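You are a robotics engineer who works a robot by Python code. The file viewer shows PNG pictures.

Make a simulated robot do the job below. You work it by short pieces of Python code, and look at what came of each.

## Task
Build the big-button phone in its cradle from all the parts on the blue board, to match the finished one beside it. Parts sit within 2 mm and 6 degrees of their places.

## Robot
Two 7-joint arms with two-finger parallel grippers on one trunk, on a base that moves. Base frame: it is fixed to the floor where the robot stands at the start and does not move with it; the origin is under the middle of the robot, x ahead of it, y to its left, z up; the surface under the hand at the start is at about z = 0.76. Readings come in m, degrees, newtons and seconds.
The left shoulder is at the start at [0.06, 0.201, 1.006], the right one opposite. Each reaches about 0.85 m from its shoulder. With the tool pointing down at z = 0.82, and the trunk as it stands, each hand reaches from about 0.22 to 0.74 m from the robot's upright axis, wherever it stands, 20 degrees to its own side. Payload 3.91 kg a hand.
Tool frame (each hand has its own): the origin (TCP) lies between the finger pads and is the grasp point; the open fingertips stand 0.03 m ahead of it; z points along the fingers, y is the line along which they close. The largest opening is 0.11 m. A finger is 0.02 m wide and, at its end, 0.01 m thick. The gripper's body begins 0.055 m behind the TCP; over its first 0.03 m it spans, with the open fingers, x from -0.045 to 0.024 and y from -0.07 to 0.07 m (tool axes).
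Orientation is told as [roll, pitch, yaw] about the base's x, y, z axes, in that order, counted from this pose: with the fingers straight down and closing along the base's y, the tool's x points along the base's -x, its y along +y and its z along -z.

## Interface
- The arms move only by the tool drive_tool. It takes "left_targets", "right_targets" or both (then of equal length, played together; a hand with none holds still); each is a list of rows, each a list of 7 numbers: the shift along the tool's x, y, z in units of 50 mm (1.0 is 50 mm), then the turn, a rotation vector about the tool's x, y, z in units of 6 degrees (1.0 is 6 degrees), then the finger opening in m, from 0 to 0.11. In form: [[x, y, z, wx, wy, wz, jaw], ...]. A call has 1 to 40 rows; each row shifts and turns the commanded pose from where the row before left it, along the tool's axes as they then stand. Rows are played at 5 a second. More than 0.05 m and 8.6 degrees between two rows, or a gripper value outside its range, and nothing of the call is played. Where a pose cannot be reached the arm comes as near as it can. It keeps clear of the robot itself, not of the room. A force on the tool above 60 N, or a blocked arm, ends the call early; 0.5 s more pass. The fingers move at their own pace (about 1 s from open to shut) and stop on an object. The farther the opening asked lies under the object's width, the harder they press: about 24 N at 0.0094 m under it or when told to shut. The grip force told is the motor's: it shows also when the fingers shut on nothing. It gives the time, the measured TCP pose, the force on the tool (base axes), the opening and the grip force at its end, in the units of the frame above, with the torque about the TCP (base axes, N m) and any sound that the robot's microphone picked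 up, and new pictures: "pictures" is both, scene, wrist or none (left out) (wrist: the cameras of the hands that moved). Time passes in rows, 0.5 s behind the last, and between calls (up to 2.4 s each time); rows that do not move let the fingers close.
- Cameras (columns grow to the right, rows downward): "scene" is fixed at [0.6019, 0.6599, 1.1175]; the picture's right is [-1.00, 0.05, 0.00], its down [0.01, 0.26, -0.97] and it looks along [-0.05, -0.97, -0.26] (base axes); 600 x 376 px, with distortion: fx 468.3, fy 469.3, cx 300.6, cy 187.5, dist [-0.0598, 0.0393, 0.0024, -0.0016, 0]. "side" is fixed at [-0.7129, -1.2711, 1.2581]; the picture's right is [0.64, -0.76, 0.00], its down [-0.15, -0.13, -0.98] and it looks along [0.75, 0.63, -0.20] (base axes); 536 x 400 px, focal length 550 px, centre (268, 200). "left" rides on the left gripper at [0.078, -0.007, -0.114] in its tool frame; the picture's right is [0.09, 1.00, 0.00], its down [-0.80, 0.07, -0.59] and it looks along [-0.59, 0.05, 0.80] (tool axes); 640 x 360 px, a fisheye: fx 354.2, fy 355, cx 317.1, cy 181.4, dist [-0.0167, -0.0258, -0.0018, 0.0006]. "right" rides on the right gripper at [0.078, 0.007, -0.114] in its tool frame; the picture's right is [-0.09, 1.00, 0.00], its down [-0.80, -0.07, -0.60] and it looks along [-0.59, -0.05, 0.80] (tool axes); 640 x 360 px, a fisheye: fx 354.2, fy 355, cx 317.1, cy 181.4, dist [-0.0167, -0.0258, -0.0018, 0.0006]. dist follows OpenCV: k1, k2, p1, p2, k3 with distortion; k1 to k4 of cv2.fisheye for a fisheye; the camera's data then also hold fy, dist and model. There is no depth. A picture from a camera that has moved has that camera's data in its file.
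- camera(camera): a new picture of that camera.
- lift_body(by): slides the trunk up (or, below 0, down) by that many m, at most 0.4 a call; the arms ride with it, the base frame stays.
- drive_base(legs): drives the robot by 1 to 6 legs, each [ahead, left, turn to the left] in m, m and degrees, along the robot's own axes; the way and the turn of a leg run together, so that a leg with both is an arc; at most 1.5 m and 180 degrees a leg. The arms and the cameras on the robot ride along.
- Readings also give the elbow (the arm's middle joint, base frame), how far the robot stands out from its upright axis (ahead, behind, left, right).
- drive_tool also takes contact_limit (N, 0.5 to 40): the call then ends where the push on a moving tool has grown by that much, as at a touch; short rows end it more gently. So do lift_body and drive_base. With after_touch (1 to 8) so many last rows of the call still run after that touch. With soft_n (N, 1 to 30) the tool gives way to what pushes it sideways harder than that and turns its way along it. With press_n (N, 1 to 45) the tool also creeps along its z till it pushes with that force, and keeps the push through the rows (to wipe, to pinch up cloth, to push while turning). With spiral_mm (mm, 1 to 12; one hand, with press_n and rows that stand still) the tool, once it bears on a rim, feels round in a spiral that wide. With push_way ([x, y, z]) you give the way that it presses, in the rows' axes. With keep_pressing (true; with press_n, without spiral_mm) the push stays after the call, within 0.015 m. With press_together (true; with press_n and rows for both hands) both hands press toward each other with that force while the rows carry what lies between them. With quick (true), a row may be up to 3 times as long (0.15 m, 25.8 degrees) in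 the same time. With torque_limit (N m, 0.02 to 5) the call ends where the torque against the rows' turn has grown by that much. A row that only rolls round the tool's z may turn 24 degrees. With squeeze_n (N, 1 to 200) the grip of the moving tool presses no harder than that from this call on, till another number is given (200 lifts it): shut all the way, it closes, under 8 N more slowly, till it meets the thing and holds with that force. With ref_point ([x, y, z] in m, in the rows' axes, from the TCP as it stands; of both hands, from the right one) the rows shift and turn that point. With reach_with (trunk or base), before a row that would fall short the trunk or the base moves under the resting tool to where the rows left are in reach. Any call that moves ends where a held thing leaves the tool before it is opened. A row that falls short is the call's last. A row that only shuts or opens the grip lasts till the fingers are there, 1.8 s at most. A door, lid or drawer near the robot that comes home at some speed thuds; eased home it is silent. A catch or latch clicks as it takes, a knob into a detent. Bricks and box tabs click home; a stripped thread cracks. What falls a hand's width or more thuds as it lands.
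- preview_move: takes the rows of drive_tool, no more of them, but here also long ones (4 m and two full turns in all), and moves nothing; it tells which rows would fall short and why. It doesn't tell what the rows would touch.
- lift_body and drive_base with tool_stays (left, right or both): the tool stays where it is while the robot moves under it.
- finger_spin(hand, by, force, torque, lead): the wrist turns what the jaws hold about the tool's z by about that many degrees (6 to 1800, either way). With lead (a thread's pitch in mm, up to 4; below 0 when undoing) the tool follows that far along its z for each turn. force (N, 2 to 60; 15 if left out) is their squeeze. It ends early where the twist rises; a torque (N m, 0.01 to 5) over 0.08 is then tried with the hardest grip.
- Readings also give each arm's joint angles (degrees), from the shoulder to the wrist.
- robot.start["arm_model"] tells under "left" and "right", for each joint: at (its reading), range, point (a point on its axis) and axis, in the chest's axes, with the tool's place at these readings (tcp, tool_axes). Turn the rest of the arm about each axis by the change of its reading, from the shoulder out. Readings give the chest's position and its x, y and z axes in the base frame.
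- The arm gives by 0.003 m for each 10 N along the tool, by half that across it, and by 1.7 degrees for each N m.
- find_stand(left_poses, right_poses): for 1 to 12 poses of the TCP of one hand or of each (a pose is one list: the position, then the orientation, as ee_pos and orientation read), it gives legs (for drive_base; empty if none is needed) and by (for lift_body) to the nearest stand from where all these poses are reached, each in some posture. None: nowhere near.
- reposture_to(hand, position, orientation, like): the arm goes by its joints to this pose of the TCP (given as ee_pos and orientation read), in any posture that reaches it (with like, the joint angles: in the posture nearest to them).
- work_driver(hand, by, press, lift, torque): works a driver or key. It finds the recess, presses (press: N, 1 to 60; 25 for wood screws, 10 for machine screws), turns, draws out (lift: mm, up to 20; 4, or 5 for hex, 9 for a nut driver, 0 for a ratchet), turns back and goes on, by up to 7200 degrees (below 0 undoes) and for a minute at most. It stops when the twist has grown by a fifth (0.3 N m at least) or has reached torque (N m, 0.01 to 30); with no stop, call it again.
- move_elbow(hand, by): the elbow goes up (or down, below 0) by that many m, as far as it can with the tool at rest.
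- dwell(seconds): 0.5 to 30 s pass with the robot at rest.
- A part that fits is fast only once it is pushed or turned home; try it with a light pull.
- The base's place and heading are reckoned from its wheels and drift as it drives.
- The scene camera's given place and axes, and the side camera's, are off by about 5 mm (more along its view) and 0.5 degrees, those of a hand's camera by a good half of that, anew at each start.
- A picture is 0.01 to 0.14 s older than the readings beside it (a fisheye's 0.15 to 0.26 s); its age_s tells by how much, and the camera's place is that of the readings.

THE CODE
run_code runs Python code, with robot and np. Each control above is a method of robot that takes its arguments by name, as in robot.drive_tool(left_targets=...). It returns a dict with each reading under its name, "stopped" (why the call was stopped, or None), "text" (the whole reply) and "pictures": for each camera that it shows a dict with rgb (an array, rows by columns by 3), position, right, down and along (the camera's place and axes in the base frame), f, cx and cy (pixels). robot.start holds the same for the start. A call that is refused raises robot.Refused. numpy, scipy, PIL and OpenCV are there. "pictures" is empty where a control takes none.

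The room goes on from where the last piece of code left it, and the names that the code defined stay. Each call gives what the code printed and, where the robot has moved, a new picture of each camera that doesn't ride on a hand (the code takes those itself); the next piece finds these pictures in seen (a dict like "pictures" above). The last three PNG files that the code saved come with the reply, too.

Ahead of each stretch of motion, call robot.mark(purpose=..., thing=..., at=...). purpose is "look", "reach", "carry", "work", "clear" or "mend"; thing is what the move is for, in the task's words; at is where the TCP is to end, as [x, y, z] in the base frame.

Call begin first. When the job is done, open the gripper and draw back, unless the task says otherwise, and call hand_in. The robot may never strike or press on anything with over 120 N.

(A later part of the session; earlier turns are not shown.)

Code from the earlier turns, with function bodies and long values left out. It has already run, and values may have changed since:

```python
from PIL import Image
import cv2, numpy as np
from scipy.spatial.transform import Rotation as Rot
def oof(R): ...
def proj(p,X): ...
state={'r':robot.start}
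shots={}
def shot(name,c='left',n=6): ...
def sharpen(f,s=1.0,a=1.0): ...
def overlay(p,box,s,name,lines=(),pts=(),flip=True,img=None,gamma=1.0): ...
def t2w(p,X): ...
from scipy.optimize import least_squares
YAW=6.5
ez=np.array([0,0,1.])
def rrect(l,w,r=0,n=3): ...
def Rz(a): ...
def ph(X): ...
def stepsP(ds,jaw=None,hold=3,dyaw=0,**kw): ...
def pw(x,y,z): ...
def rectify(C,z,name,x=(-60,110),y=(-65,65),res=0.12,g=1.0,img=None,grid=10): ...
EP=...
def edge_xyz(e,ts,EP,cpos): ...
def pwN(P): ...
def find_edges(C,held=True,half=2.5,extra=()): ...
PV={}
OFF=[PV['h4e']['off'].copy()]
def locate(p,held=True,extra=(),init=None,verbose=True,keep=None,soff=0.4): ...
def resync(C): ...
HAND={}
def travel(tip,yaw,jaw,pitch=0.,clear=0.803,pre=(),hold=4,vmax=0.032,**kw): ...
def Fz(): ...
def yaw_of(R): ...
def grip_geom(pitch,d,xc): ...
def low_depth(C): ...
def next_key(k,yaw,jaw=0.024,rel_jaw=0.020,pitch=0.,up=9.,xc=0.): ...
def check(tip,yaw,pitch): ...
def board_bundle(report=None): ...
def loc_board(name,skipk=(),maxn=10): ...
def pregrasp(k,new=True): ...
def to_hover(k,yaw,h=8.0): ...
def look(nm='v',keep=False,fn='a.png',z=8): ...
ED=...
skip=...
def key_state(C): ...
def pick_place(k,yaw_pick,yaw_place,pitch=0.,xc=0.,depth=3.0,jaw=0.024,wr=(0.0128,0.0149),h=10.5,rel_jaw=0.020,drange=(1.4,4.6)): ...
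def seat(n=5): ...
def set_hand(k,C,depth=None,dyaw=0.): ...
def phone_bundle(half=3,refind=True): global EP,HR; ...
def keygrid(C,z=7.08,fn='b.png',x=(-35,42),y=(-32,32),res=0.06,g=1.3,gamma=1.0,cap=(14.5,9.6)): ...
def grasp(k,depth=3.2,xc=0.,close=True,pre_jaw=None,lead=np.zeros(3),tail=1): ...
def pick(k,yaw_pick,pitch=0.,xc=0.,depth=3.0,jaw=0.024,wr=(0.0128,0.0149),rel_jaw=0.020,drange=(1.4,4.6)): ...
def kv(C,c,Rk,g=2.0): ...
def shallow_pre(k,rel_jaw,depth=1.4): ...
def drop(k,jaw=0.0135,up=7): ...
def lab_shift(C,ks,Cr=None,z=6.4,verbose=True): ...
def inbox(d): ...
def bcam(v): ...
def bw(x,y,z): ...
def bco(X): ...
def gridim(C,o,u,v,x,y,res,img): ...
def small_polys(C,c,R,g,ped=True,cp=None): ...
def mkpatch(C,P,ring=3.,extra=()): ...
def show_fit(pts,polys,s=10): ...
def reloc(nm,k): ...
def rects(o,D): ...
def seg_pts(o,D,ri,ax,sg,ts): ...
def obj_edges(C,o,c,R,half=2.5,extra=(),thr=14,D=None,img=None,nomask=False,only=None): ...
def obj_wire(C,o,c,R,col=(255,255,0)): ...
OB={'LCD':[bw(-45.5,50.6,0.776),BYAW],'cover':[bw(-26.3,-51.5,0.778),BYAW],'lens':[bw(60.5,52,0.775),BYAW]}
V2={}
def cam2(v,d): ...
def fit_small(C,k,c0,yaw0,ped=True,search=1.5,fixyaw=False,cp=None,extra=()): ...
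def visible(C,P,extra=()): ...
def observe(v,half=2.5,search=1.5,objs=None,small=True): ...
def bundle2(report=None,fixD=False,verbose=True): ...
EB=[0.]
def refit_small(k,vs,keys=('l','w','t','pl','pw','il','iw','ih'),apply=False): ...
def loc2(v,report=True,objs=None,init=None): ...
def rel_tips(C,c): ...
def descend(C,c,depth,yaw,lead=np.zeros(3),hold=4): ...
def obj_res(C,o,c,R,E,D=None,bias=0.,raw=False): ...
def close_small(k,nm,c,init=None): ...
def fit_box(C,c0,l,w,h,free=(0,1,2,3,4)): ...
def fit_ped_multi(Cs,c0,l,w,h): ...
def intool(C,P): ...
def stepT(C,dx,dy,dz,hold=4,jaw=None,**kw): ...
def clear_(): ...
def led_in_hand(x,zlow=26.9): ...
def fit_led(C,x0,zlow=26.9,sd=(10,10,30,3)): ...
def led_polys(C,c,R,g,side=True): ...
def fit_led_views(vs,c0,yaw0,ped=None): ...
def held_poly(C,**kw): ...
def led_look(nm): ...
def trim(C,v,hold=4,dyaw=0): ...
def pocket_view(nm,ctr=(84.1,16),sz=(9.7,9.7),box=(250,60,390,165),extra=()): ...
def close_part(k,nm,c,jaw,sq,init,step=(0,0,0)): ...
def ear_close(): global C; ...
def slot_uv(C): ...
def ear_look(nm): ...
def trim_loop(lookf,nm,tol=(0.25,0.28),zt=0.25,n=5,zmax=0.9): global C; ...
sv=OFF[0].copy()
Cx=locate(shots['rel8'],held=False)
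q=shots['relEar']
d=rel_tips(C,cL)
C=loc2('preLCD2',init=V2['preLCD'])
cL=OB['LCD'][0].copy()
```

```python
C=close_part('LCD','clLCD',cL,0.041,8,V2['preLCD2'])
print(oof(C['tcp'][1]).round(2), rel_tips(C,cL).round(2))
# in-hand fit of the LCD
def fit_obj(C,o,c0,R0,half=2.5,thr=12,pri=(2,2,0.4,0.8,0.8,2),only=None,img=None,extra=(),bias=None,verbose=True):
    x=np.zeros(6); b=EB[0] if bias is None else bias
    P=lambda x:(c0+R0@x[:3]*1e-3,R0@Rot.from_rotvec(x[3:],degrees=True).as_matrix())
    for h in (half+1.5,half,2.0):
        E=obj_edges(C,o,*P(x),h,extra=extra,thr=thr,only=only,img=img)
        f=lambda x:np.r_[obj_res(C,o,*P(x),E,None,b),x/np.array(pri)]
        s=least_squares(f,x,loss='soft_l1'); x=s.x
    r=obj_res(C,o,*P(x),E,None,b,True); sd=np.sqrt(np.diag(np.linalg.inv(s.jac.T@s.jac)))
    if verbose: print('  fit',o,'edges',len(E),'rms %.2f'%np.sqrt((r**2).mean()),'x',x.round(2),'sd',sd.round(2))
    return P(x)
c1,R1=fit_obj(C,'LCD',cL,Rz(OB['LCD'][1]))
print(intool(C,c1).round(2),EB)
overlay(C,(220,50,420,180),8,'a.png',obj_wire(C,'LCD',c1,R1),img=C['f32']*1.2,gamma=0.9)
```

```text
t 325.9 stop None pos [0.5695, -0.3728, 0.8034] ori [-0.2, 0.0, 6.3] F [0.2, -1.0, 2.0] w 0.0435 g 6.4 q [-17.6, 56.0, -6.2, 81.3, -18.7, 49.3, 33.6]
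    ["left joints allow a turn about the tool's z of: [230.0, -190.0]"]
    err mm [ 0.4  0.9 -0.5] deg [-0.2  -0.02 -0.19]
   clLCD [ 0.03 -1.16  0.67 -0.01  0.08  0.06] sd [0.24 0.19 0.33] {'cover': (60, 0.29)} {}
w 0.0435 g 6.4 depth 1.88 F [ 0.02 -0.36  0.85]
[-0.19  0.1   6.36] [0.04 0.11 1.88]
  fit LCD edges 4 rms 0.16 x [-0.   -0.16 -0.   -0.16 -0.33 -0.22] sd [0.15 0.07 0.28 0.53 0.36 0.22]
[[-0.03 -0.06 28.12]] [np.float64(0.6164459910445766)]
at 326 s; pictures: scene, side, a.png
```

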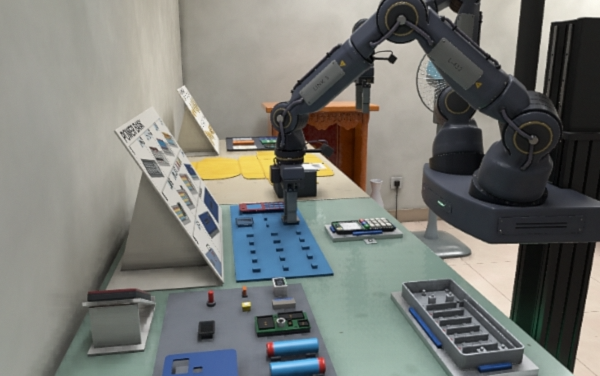

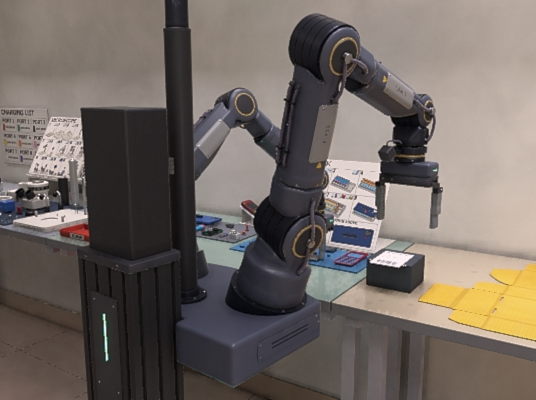

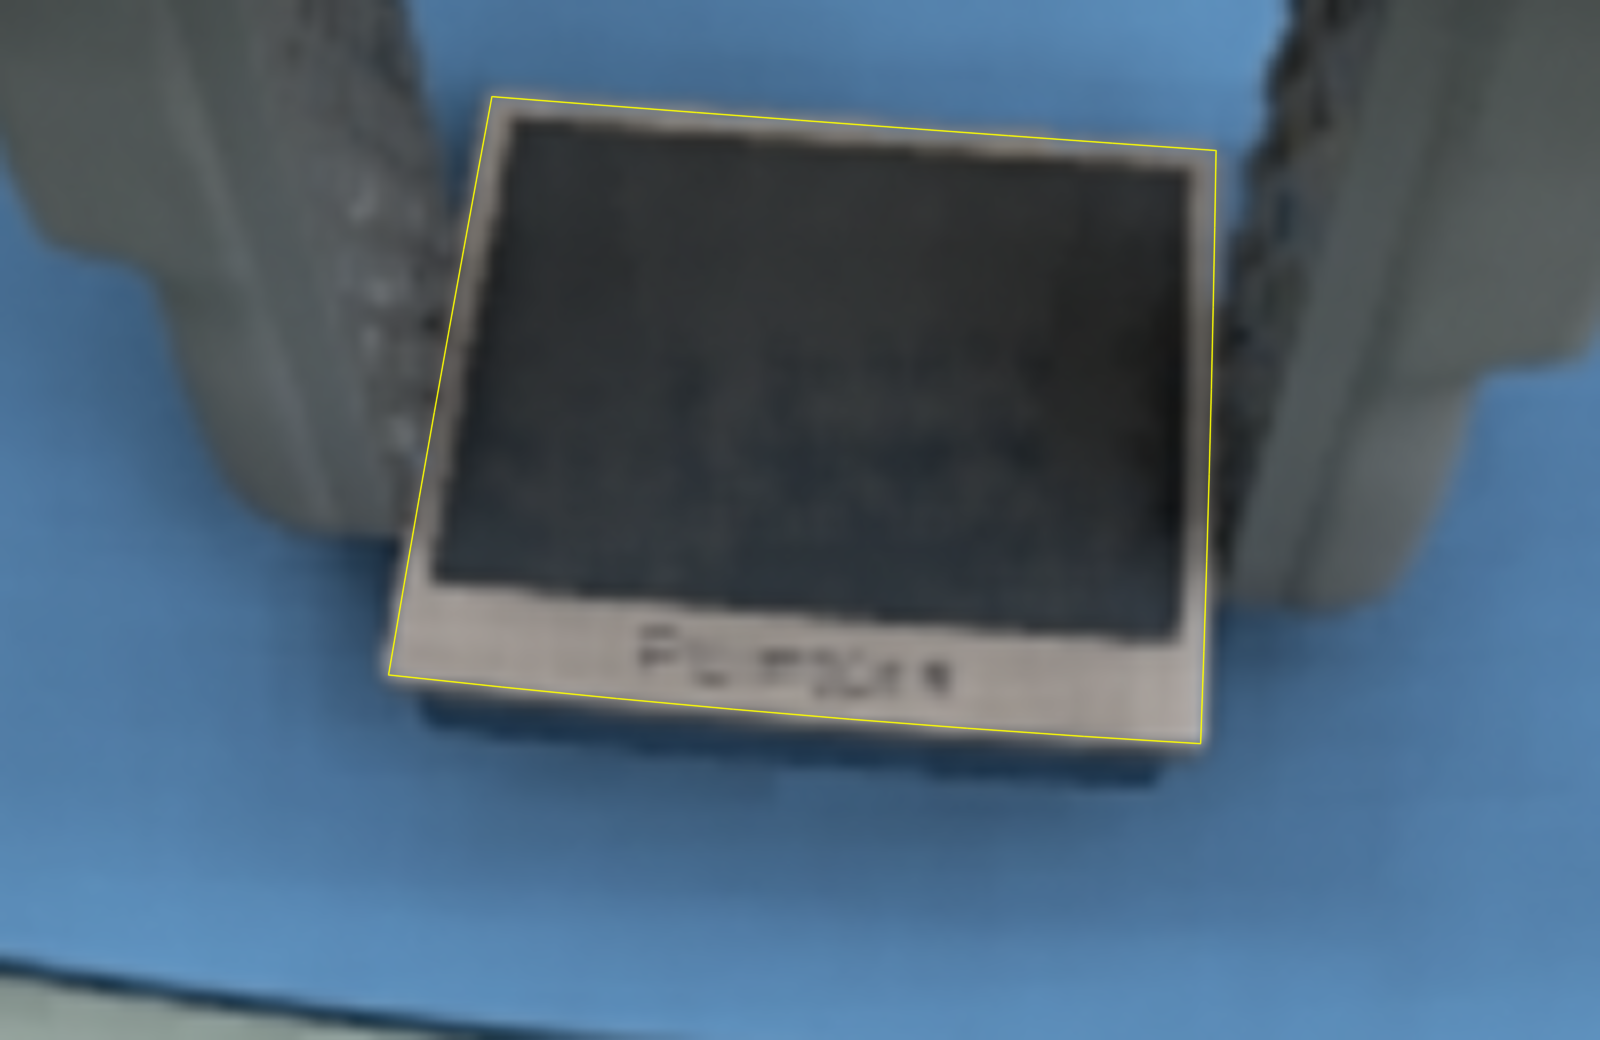

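```python
t,R=C['tcp']; HAND.update(k='LCD',c=R.T@(c1-t),R=R.T@R1,box=(20,23,3))
LT=np.array([56.05,0.0])
robot.mark(purpose='carry',thing='display',at=list(pw(*LT,2.25+30)))
print(check(pw(*LT,9),YAW,0))
resync(C)
travel(pw(*LT,9.0),YAW,0.041,clear=0.800,pre=[(0,0,2.5,0.041)])
def lcd_look(nm):
    C=locate(shot(nm,n=12)); HAND['last']=C; t,R=C['tcp']
    c,Rl=fit_obj(C,'LCD',t+R@HAND['c'],R@HAND['R'],pri=(1,0.5,0.3,0.6,0.6,0.6)) if HAND.get('fit',1) else (t+R@HAND['c'],R@HAND['R'])
    c0=ph(t+R@HAND['c']); c=ph(c); tz=ph(t2w(C,[0,0,.03])[0])[2]
    HAND['d']=np.r_[c0[:2]-LT,tz-2.25]; HAND['ye']=np.degrees(np.arctan2(*(R@HAND['R'])[[1,0],0]))-YAW
    print('  LCD vs aim',HAND['d'].round(2),'fit',(c-np.r_[LT,0]).round(2),'yaw %.2f / fit %.2f'%(HAND['ye'],np.degrees(np.arctan2(Rl[1,0],Rl[0,0]))-YAW),'F',Fz(),'w',state['r']['left_width'],state['r']['left_grip_force'])
    o=rrect(40.5,46.5)+LT; o=np.vstack([np.linspace(a,b,8) for a,b in zip(o,np.roll(o,-1,0))])
    overlay(C,(220,40,420,180),8,'a.png',[(proj(C,pwN(np.c_[o,np.full(len(o),2.25)])),(0,255,255))]+obj_wire(C,'LCD',t+R@HAND['c'],R@HAND['R']),img=C['f32']*1.1,gamma=0.9); return C
C=lcd_look('hovLCD')
```

```text
every row is in reach
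t 328.8 stop None pos [0.4419, -0.2968, 0.8178] ori [-0.2, 0.1, 6.4] F [0.7, 0.1, 0.2] w 0.0435 g 6.9 q [-16.3, 36.9, -10.1, 114.2, -24.4, 34.6, 35.5]
    ["left joints allow a turn about the tool's z of: [240.0, -210.0]"]
    err mm [ 1.6  3.4 -0.1] deg [-0.21  0.08 -0.1 ]
  loc: domes 0 (0.00) edges 15 (0.22) ridges 0 (0.00) sd [0.13 0.42 0.1 ] vs read [-0.6 -1.  -0.1  0.1  0.2 -0.2] off [-0.46  0.56  0.01] tips [56.95  2.29  8.51] ori [-0.12  0.29  6.2 ]
  fit LCD edges 4 rms 0.17 x [ 0.09  0.05 -0.06 -0.01  0.35  0.03] sd [0.13 0.07 0.24 0.46 0.34 0.2 ]
  LCD vs aim [0.94 2.24 6.26] fit [ 1.03  2.28 10.32] yaw -0.39 / fit -0.36 F [-0.09 -0.07  0.02] w 0.0435 6.9
at 329 s; pictures: scene, side, a.png
```

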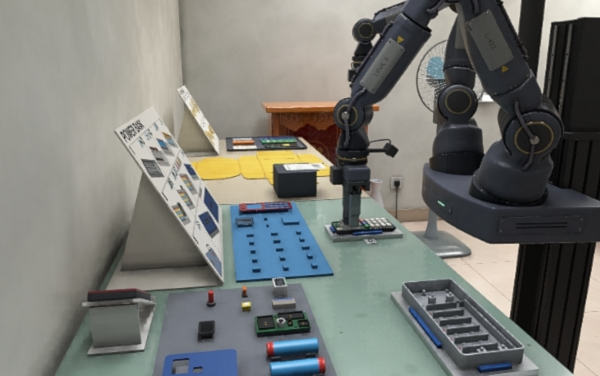

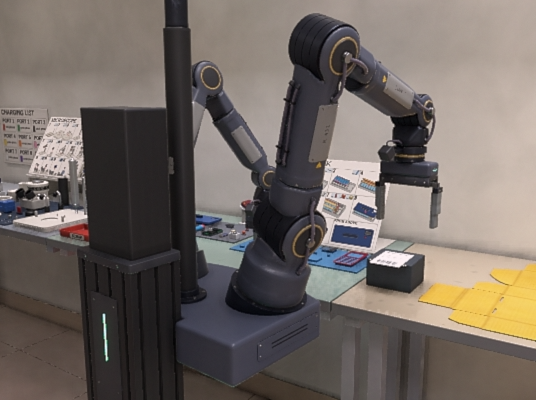

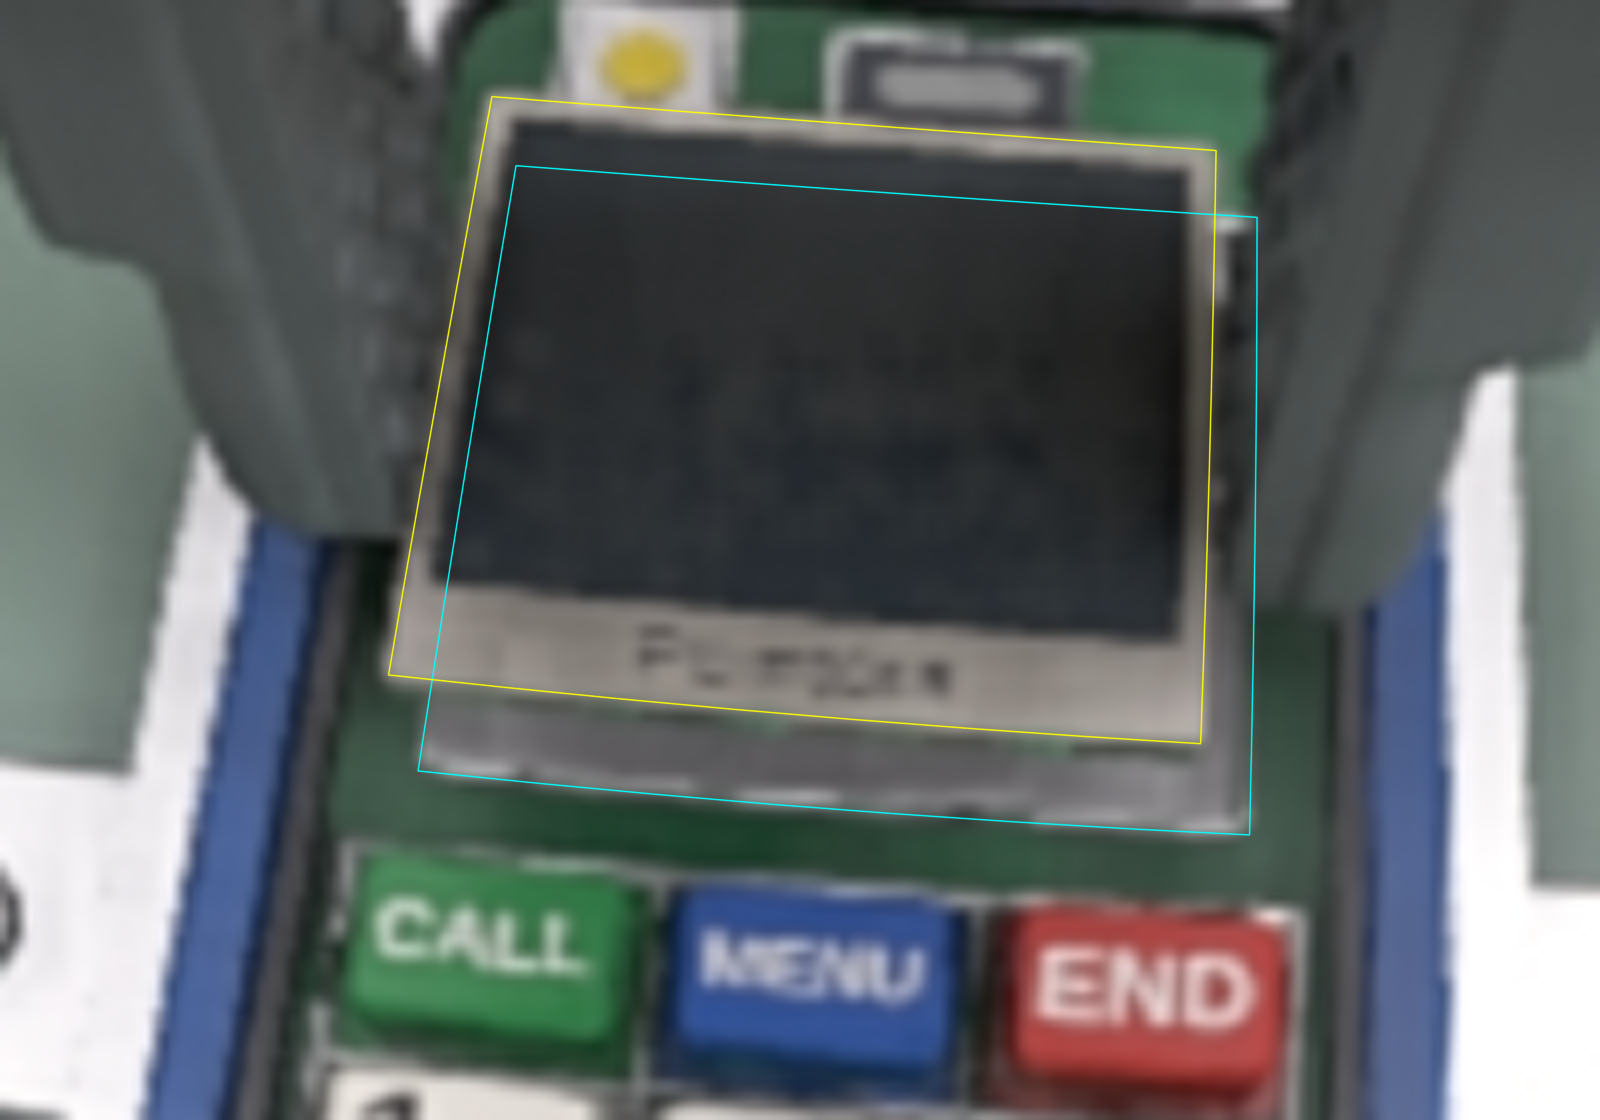

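```python
E=find_edges(C,True,2.5)
print([(e[0][0],len(e[1])) for e in E])
lines=[]
for e in ED:
    ts=np.arange(e[2][0],e[2][1]+.01,1.0); P=edge_xyz(e,ts,EP,ph(C['position']))
    lines.append((proj(C,pwN(P)),(0,255,255) if e[0][0]=='t' else (255,255,0)))
overlay(C,(170,0,470,215),5,'a.png',lines,pts=[(np.vstack([e[2] for e in E]),(255,0,0))],img=C['f32']*1.1,gamma=0.9)
keygrid(C,z=6.4,x=(-40,45),y=(-40,40))
```

```text
[('pL', 9), ('pL', 11), ('pR', 22), ('pF', 60), ('eLn', 12), ('eLf', 12), ('eLo', 17), ('eRn', 12), ('eRf', 12), ('eRo', 17), ('bLo', 51), ('bRo', 53), ('tN', 41), ('tlF', 9), ('teF', 13)]
at 329 s; pictures: a.png, b.png
```

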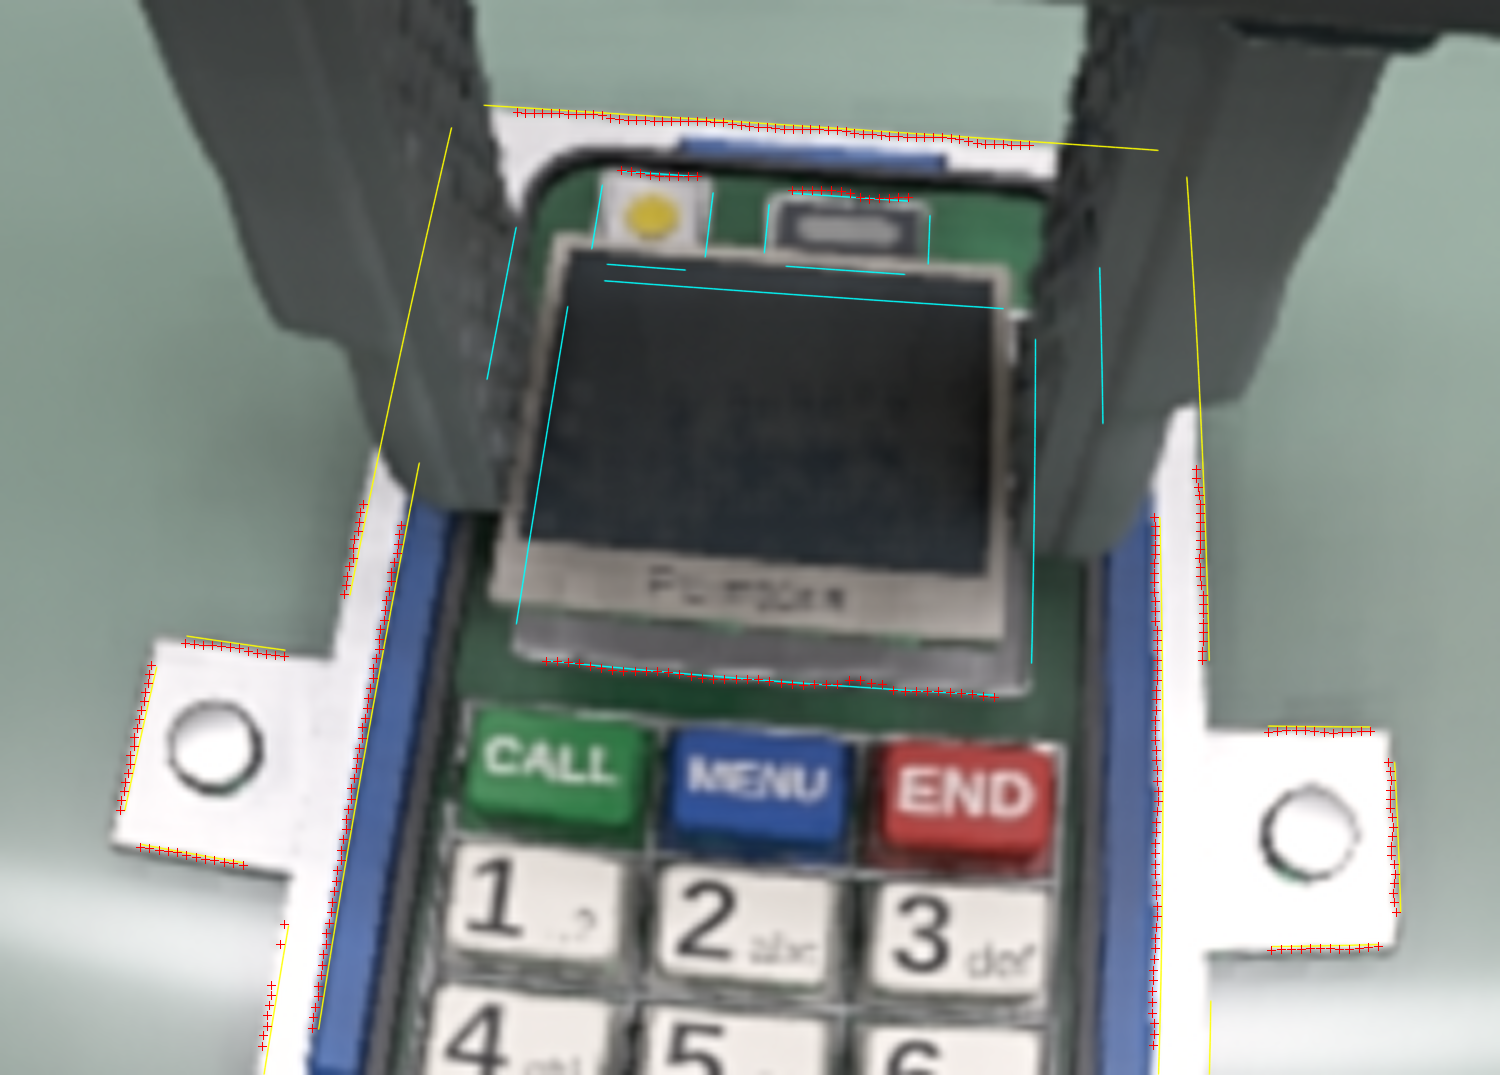

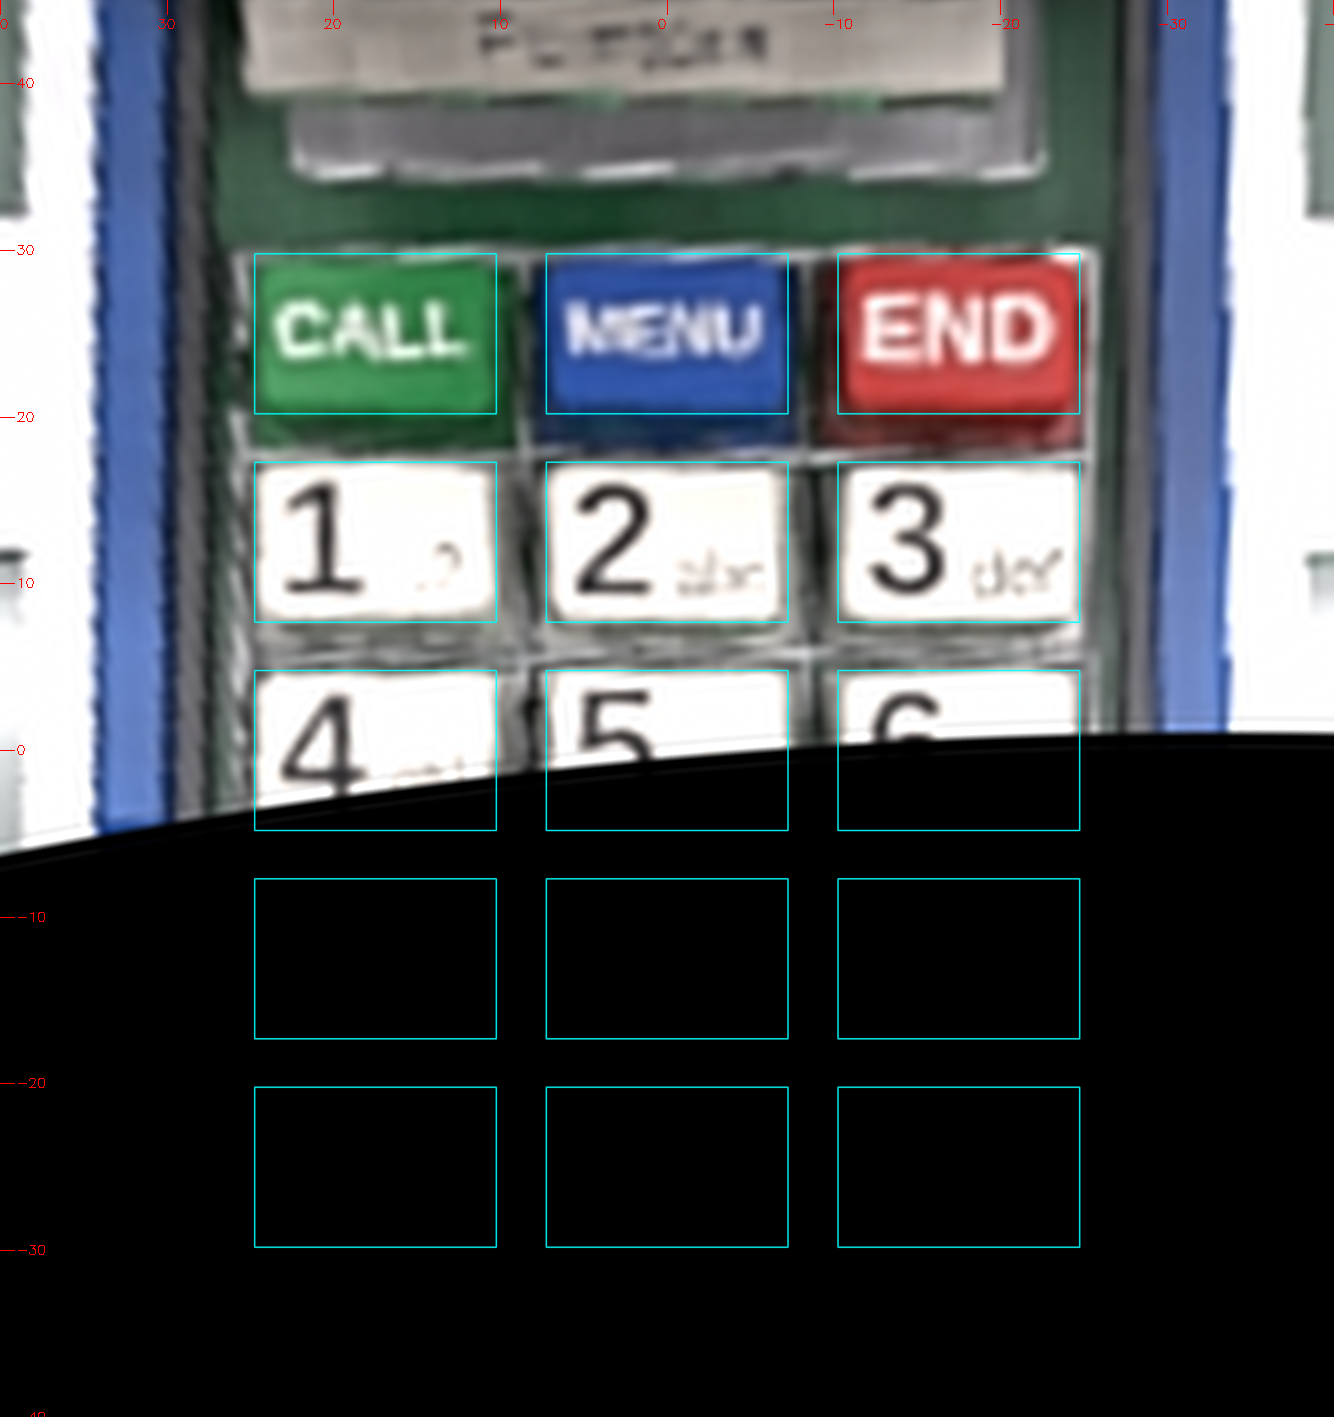

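```python
HAND['box']=(19,22,0.5); HAND['fit']=1
ED=[ (e[0],e[1],(82,89),*e[3:]) if e[0] in('tlL','tlR') else (e[0],e[1],(82,88),*e[3:]) if e[0] in('teL','teR') else e for e in ED]
skip|={'tF','tL','tR','tlN','teN'}
C=locate(shots['hovLCD']); t,R=C['tcp']; d=ph(t+R@HAND['c'])[:2]-LT; print(d)
trim(C,(-0.85*d[0],-0.85*d[1],-4.0),dyaw=0.35)
C=lcd_look('adjLCD1')
```

```text
loc: domes 0 (0.00) edges 15 (0.22) ridges 0 (0.00) sd [0.13 0.42 0.1 ] vs read [-0.6 -0.9 -0.1  0.1  0.2 -0.2] off [-0.45  0.57 -0.  ] tips [56.95  2.3   8.5 ] ori [-0.12  0.29  6.19]
[0.9474 2.2497]
t 329.9 asked [-0.81 -1.91 -4.  ] 
  loc: domes 0 (0.00) edges 19 (0.23) ridges 0 (0.00) sd [0.11 0.11 0.1 ] vs read [ 0.7 -1.1  0.   0.1  0.3 -0.1] off [-0.43  0.33  0.07] tips [56.63  0.73  4.85] ori [-0.1   0.36  6.29]
  fit LCD edges 4 rms 0.22 x [ 0.08  0.03 -0.09  0.07  0.43  0.09] sd [0.13 0.07 0.25 0.46 0.35 0.21]
  LCD vs aim [0.63 0.68 2.6 ] fit [0.71 0.71 6.64] yaw -0.30 / fit -0.21 F [ 0.06  0.03 -0.24] w 0.0435 6.9
at 330 s; pictures: scene, side, a.png
```

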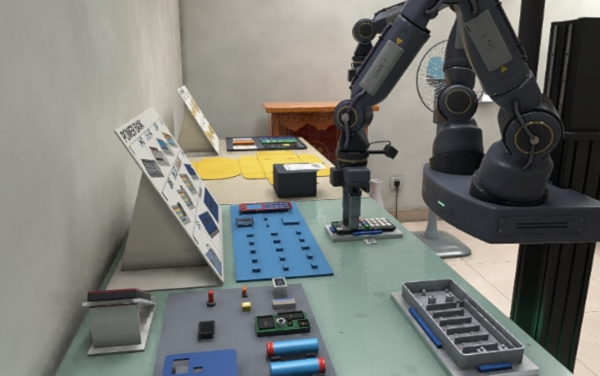

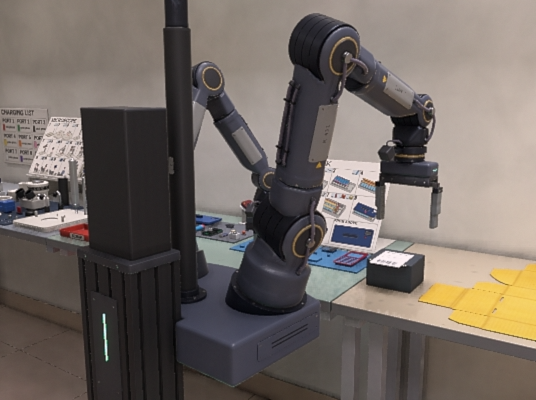

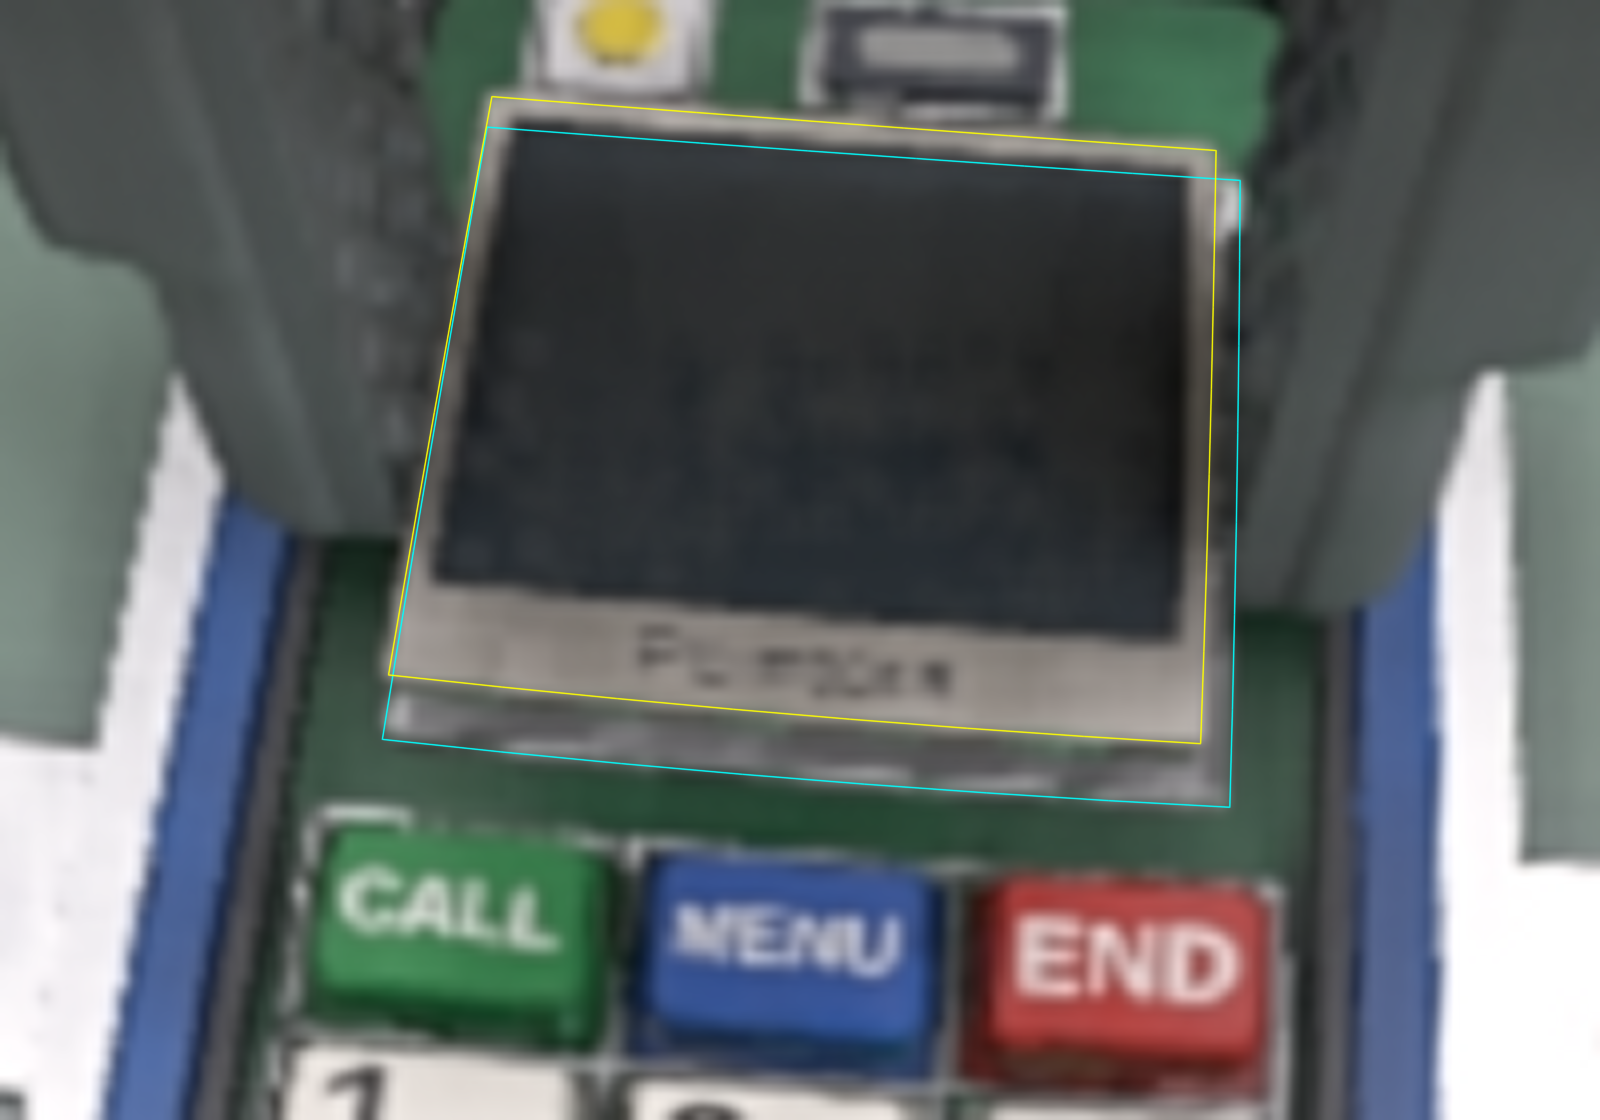

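```python
trim(C,(-0.65,-0.66,-1.5),dyaw=0.25)
C=lcd_look('adjLCD2')
```

```text
t 331.0 asked [-0.65 -0.66 -1.5 ] 
  loc: domes 0 (0.00) edges 17 (0.24) ridges 0 (0.00) sd [0.16 0.14 0.1 ] vs read [ 0.7 -0.3  0.8  0.   0.1 -0.2] off [-0.65  0.42  0.01] tips [54.86 -0.28  3.36] ori [-0.06  0.24  6.73]
  fit LCD edges 4 rms 0.31 x [-0.1  -0.    0.47  1.    0.49  0.6 ] sd [0.2  0.09 0.4  0.74 0.4  0.31]
  LCD vs aim [-1.14 -0.33  1.11] fit [-1.24 -0.33  5.7 ] yaw 0.14 / fit 0.75 F [ 0.09  0.06 -0.15] w 0.0435 7.0
at 331 s; pictures: scene, side, a.png
```

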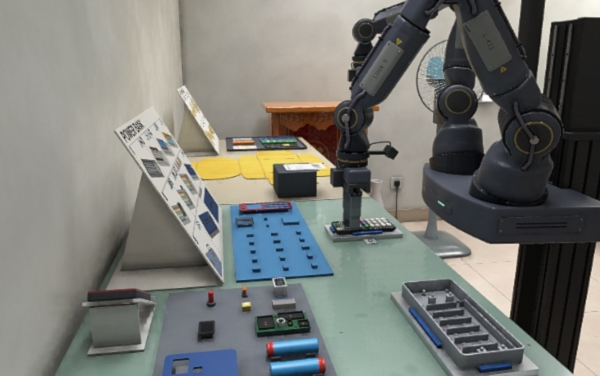

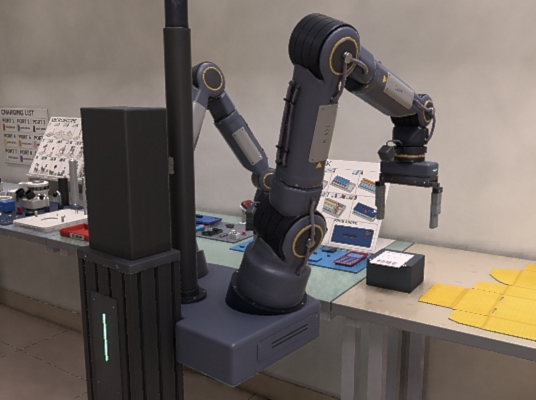

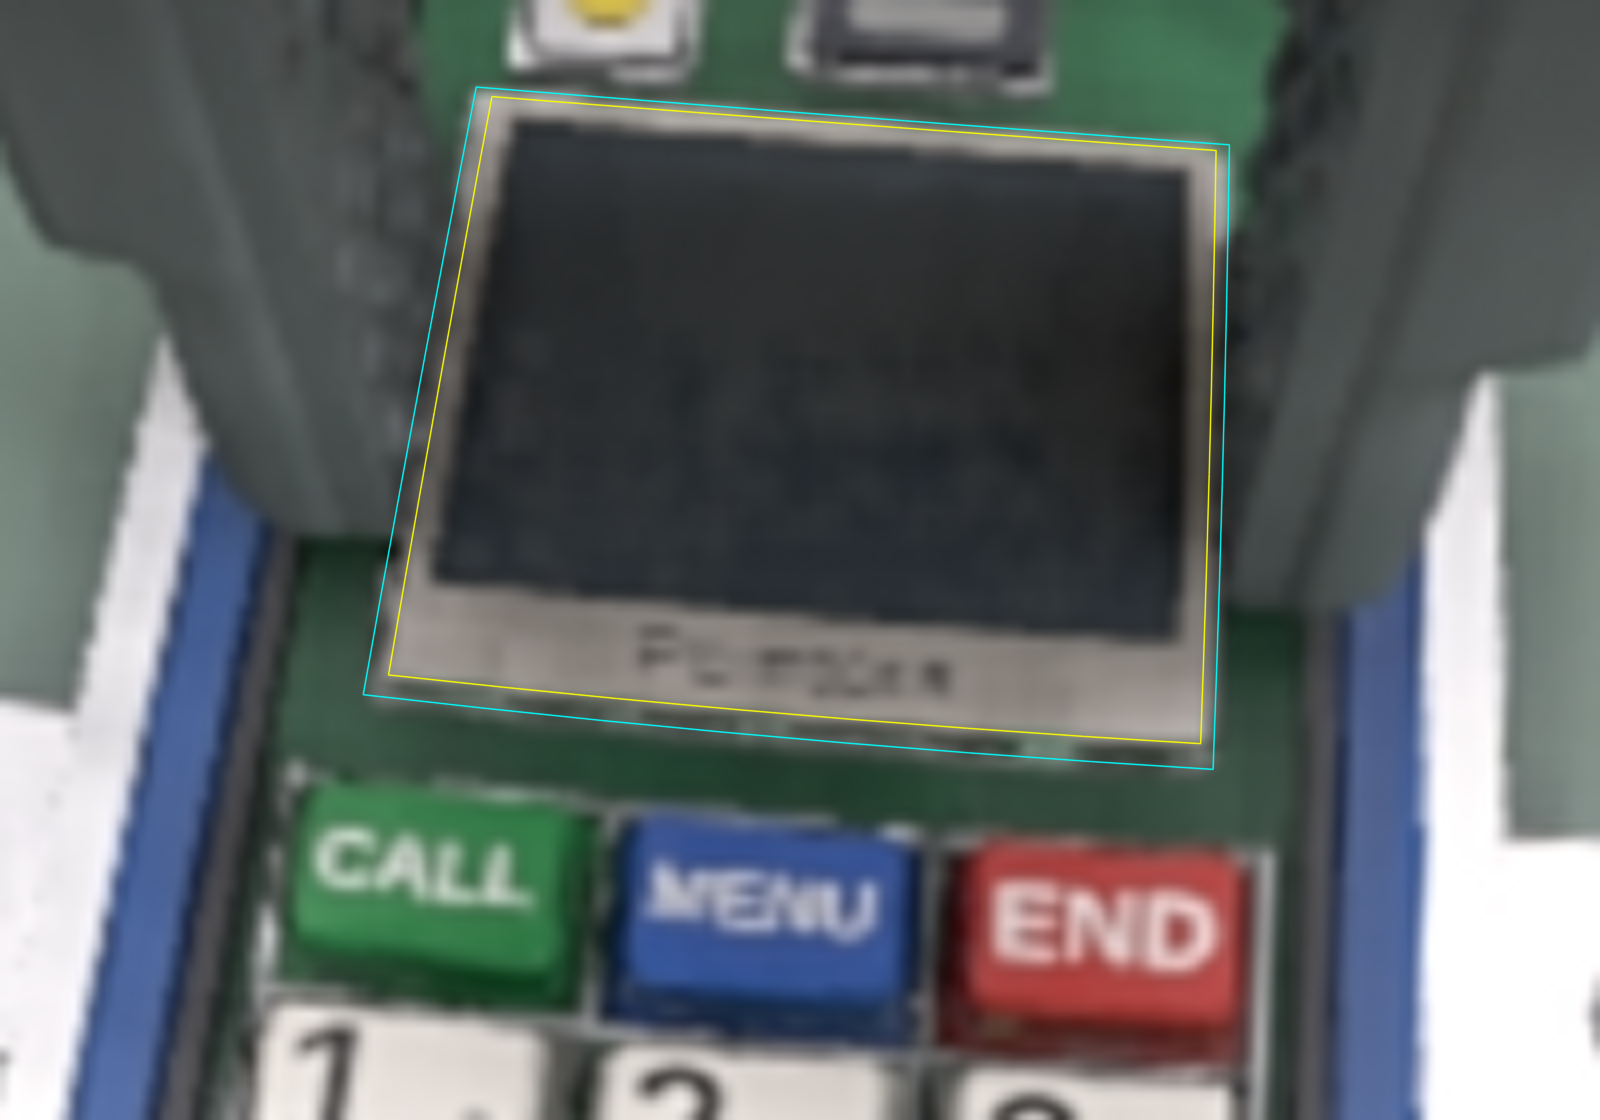

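```python
skip-={'tlN','teN'}; HAND['fit']=0
C=locate(shots['adjLCD2']); t,R=C['tcp']; d=ph(t+R@HAND['c'])[:2]-LT; print(d)
trim(C,(-0.85*d[0],-0.85*d[1],-0.5))
C=lcd_look('adjLCD3')
```

```text
loc: domes 0 (0.00) edges 17 (0.24) ridges 0 (0.00) sd [0.16 0.14 0.1 ] vs read [ 0.7 -0.3  0.8  0.1  0.1 -0.2] off [-0.67  0.46 -0.03] tips [54.84 -0.26  3.36] ori [-0.06  0.23  6.69]
[-1.1675 -0.3113]
t 332.1 asked [ 0.99  0.26 -0.5 ] 
  loc: domes 0 (0.00) edges 18 (0.17) ridges 0 (0.00) sd [0.15 0.13 0.09] vs read [-0.2 -0.3  0.9  0.1  0.  -0.2] off [-0.44  0.44 -0.02] tips [55.13 -0.5   2.17] ori [-0.03  0.26  6.67]
  LCD vs aim [-0.88 -0.56 -0.08] fit [-0.88 -0.56  4.04] yaw 0.08 / fit 0.08 F [0.58 0.14 0.83] w 0.0435 7.4
at 332 s; pictures: scene, side, a.png
```

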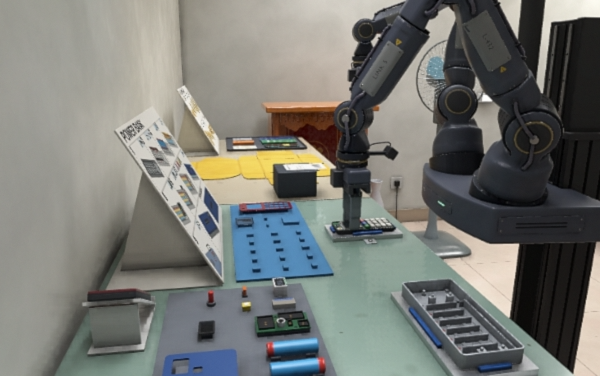

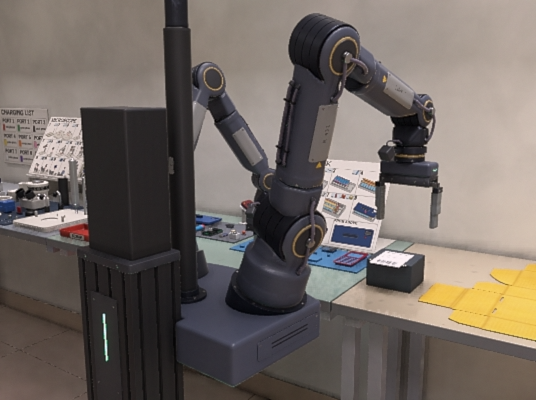

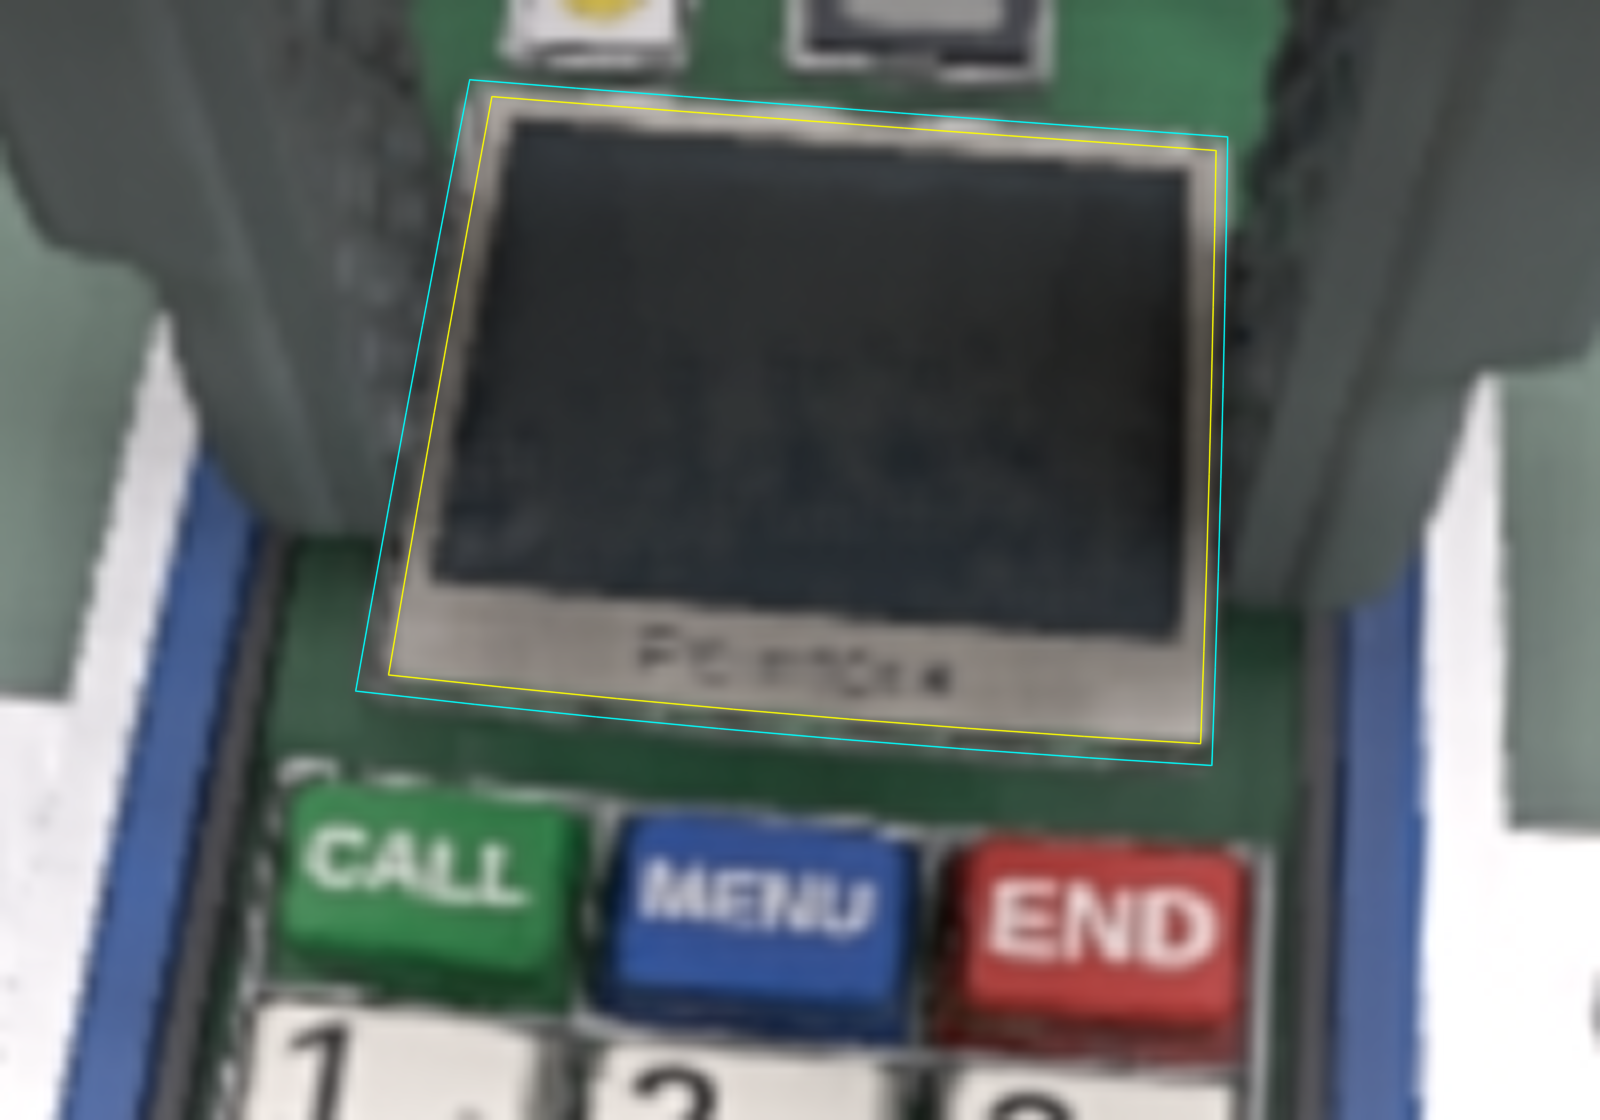

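```python
trim(C,(0.8,0.5,0.45))
C=lcd_look('adjLCD4')
```

```text
t 333.2 asked [0.8  0.5  0.45] 
  loc: domes 0 (0.00) edges 18 (0.20) ridges 0 (0.00) sd [0.1  0.12 0.09] vs read [ 0.6 -0.5  0.5  0.1  0.2 -0.1] off [-0.21  0.17  0.09] tips [57.27 -0.33  2.5 ] ori [-0.11  0.39  6.8 ]
  LCD vs aim [ 1.26 -0.38  0.25] fit [ 1.26 -0.38  4.38] yaw 0.21 / fit 0.21 F [-0.43  0.21 -0.17] w 0.0435 6.5
at 333 s; pictures: scene, side, a.png
```

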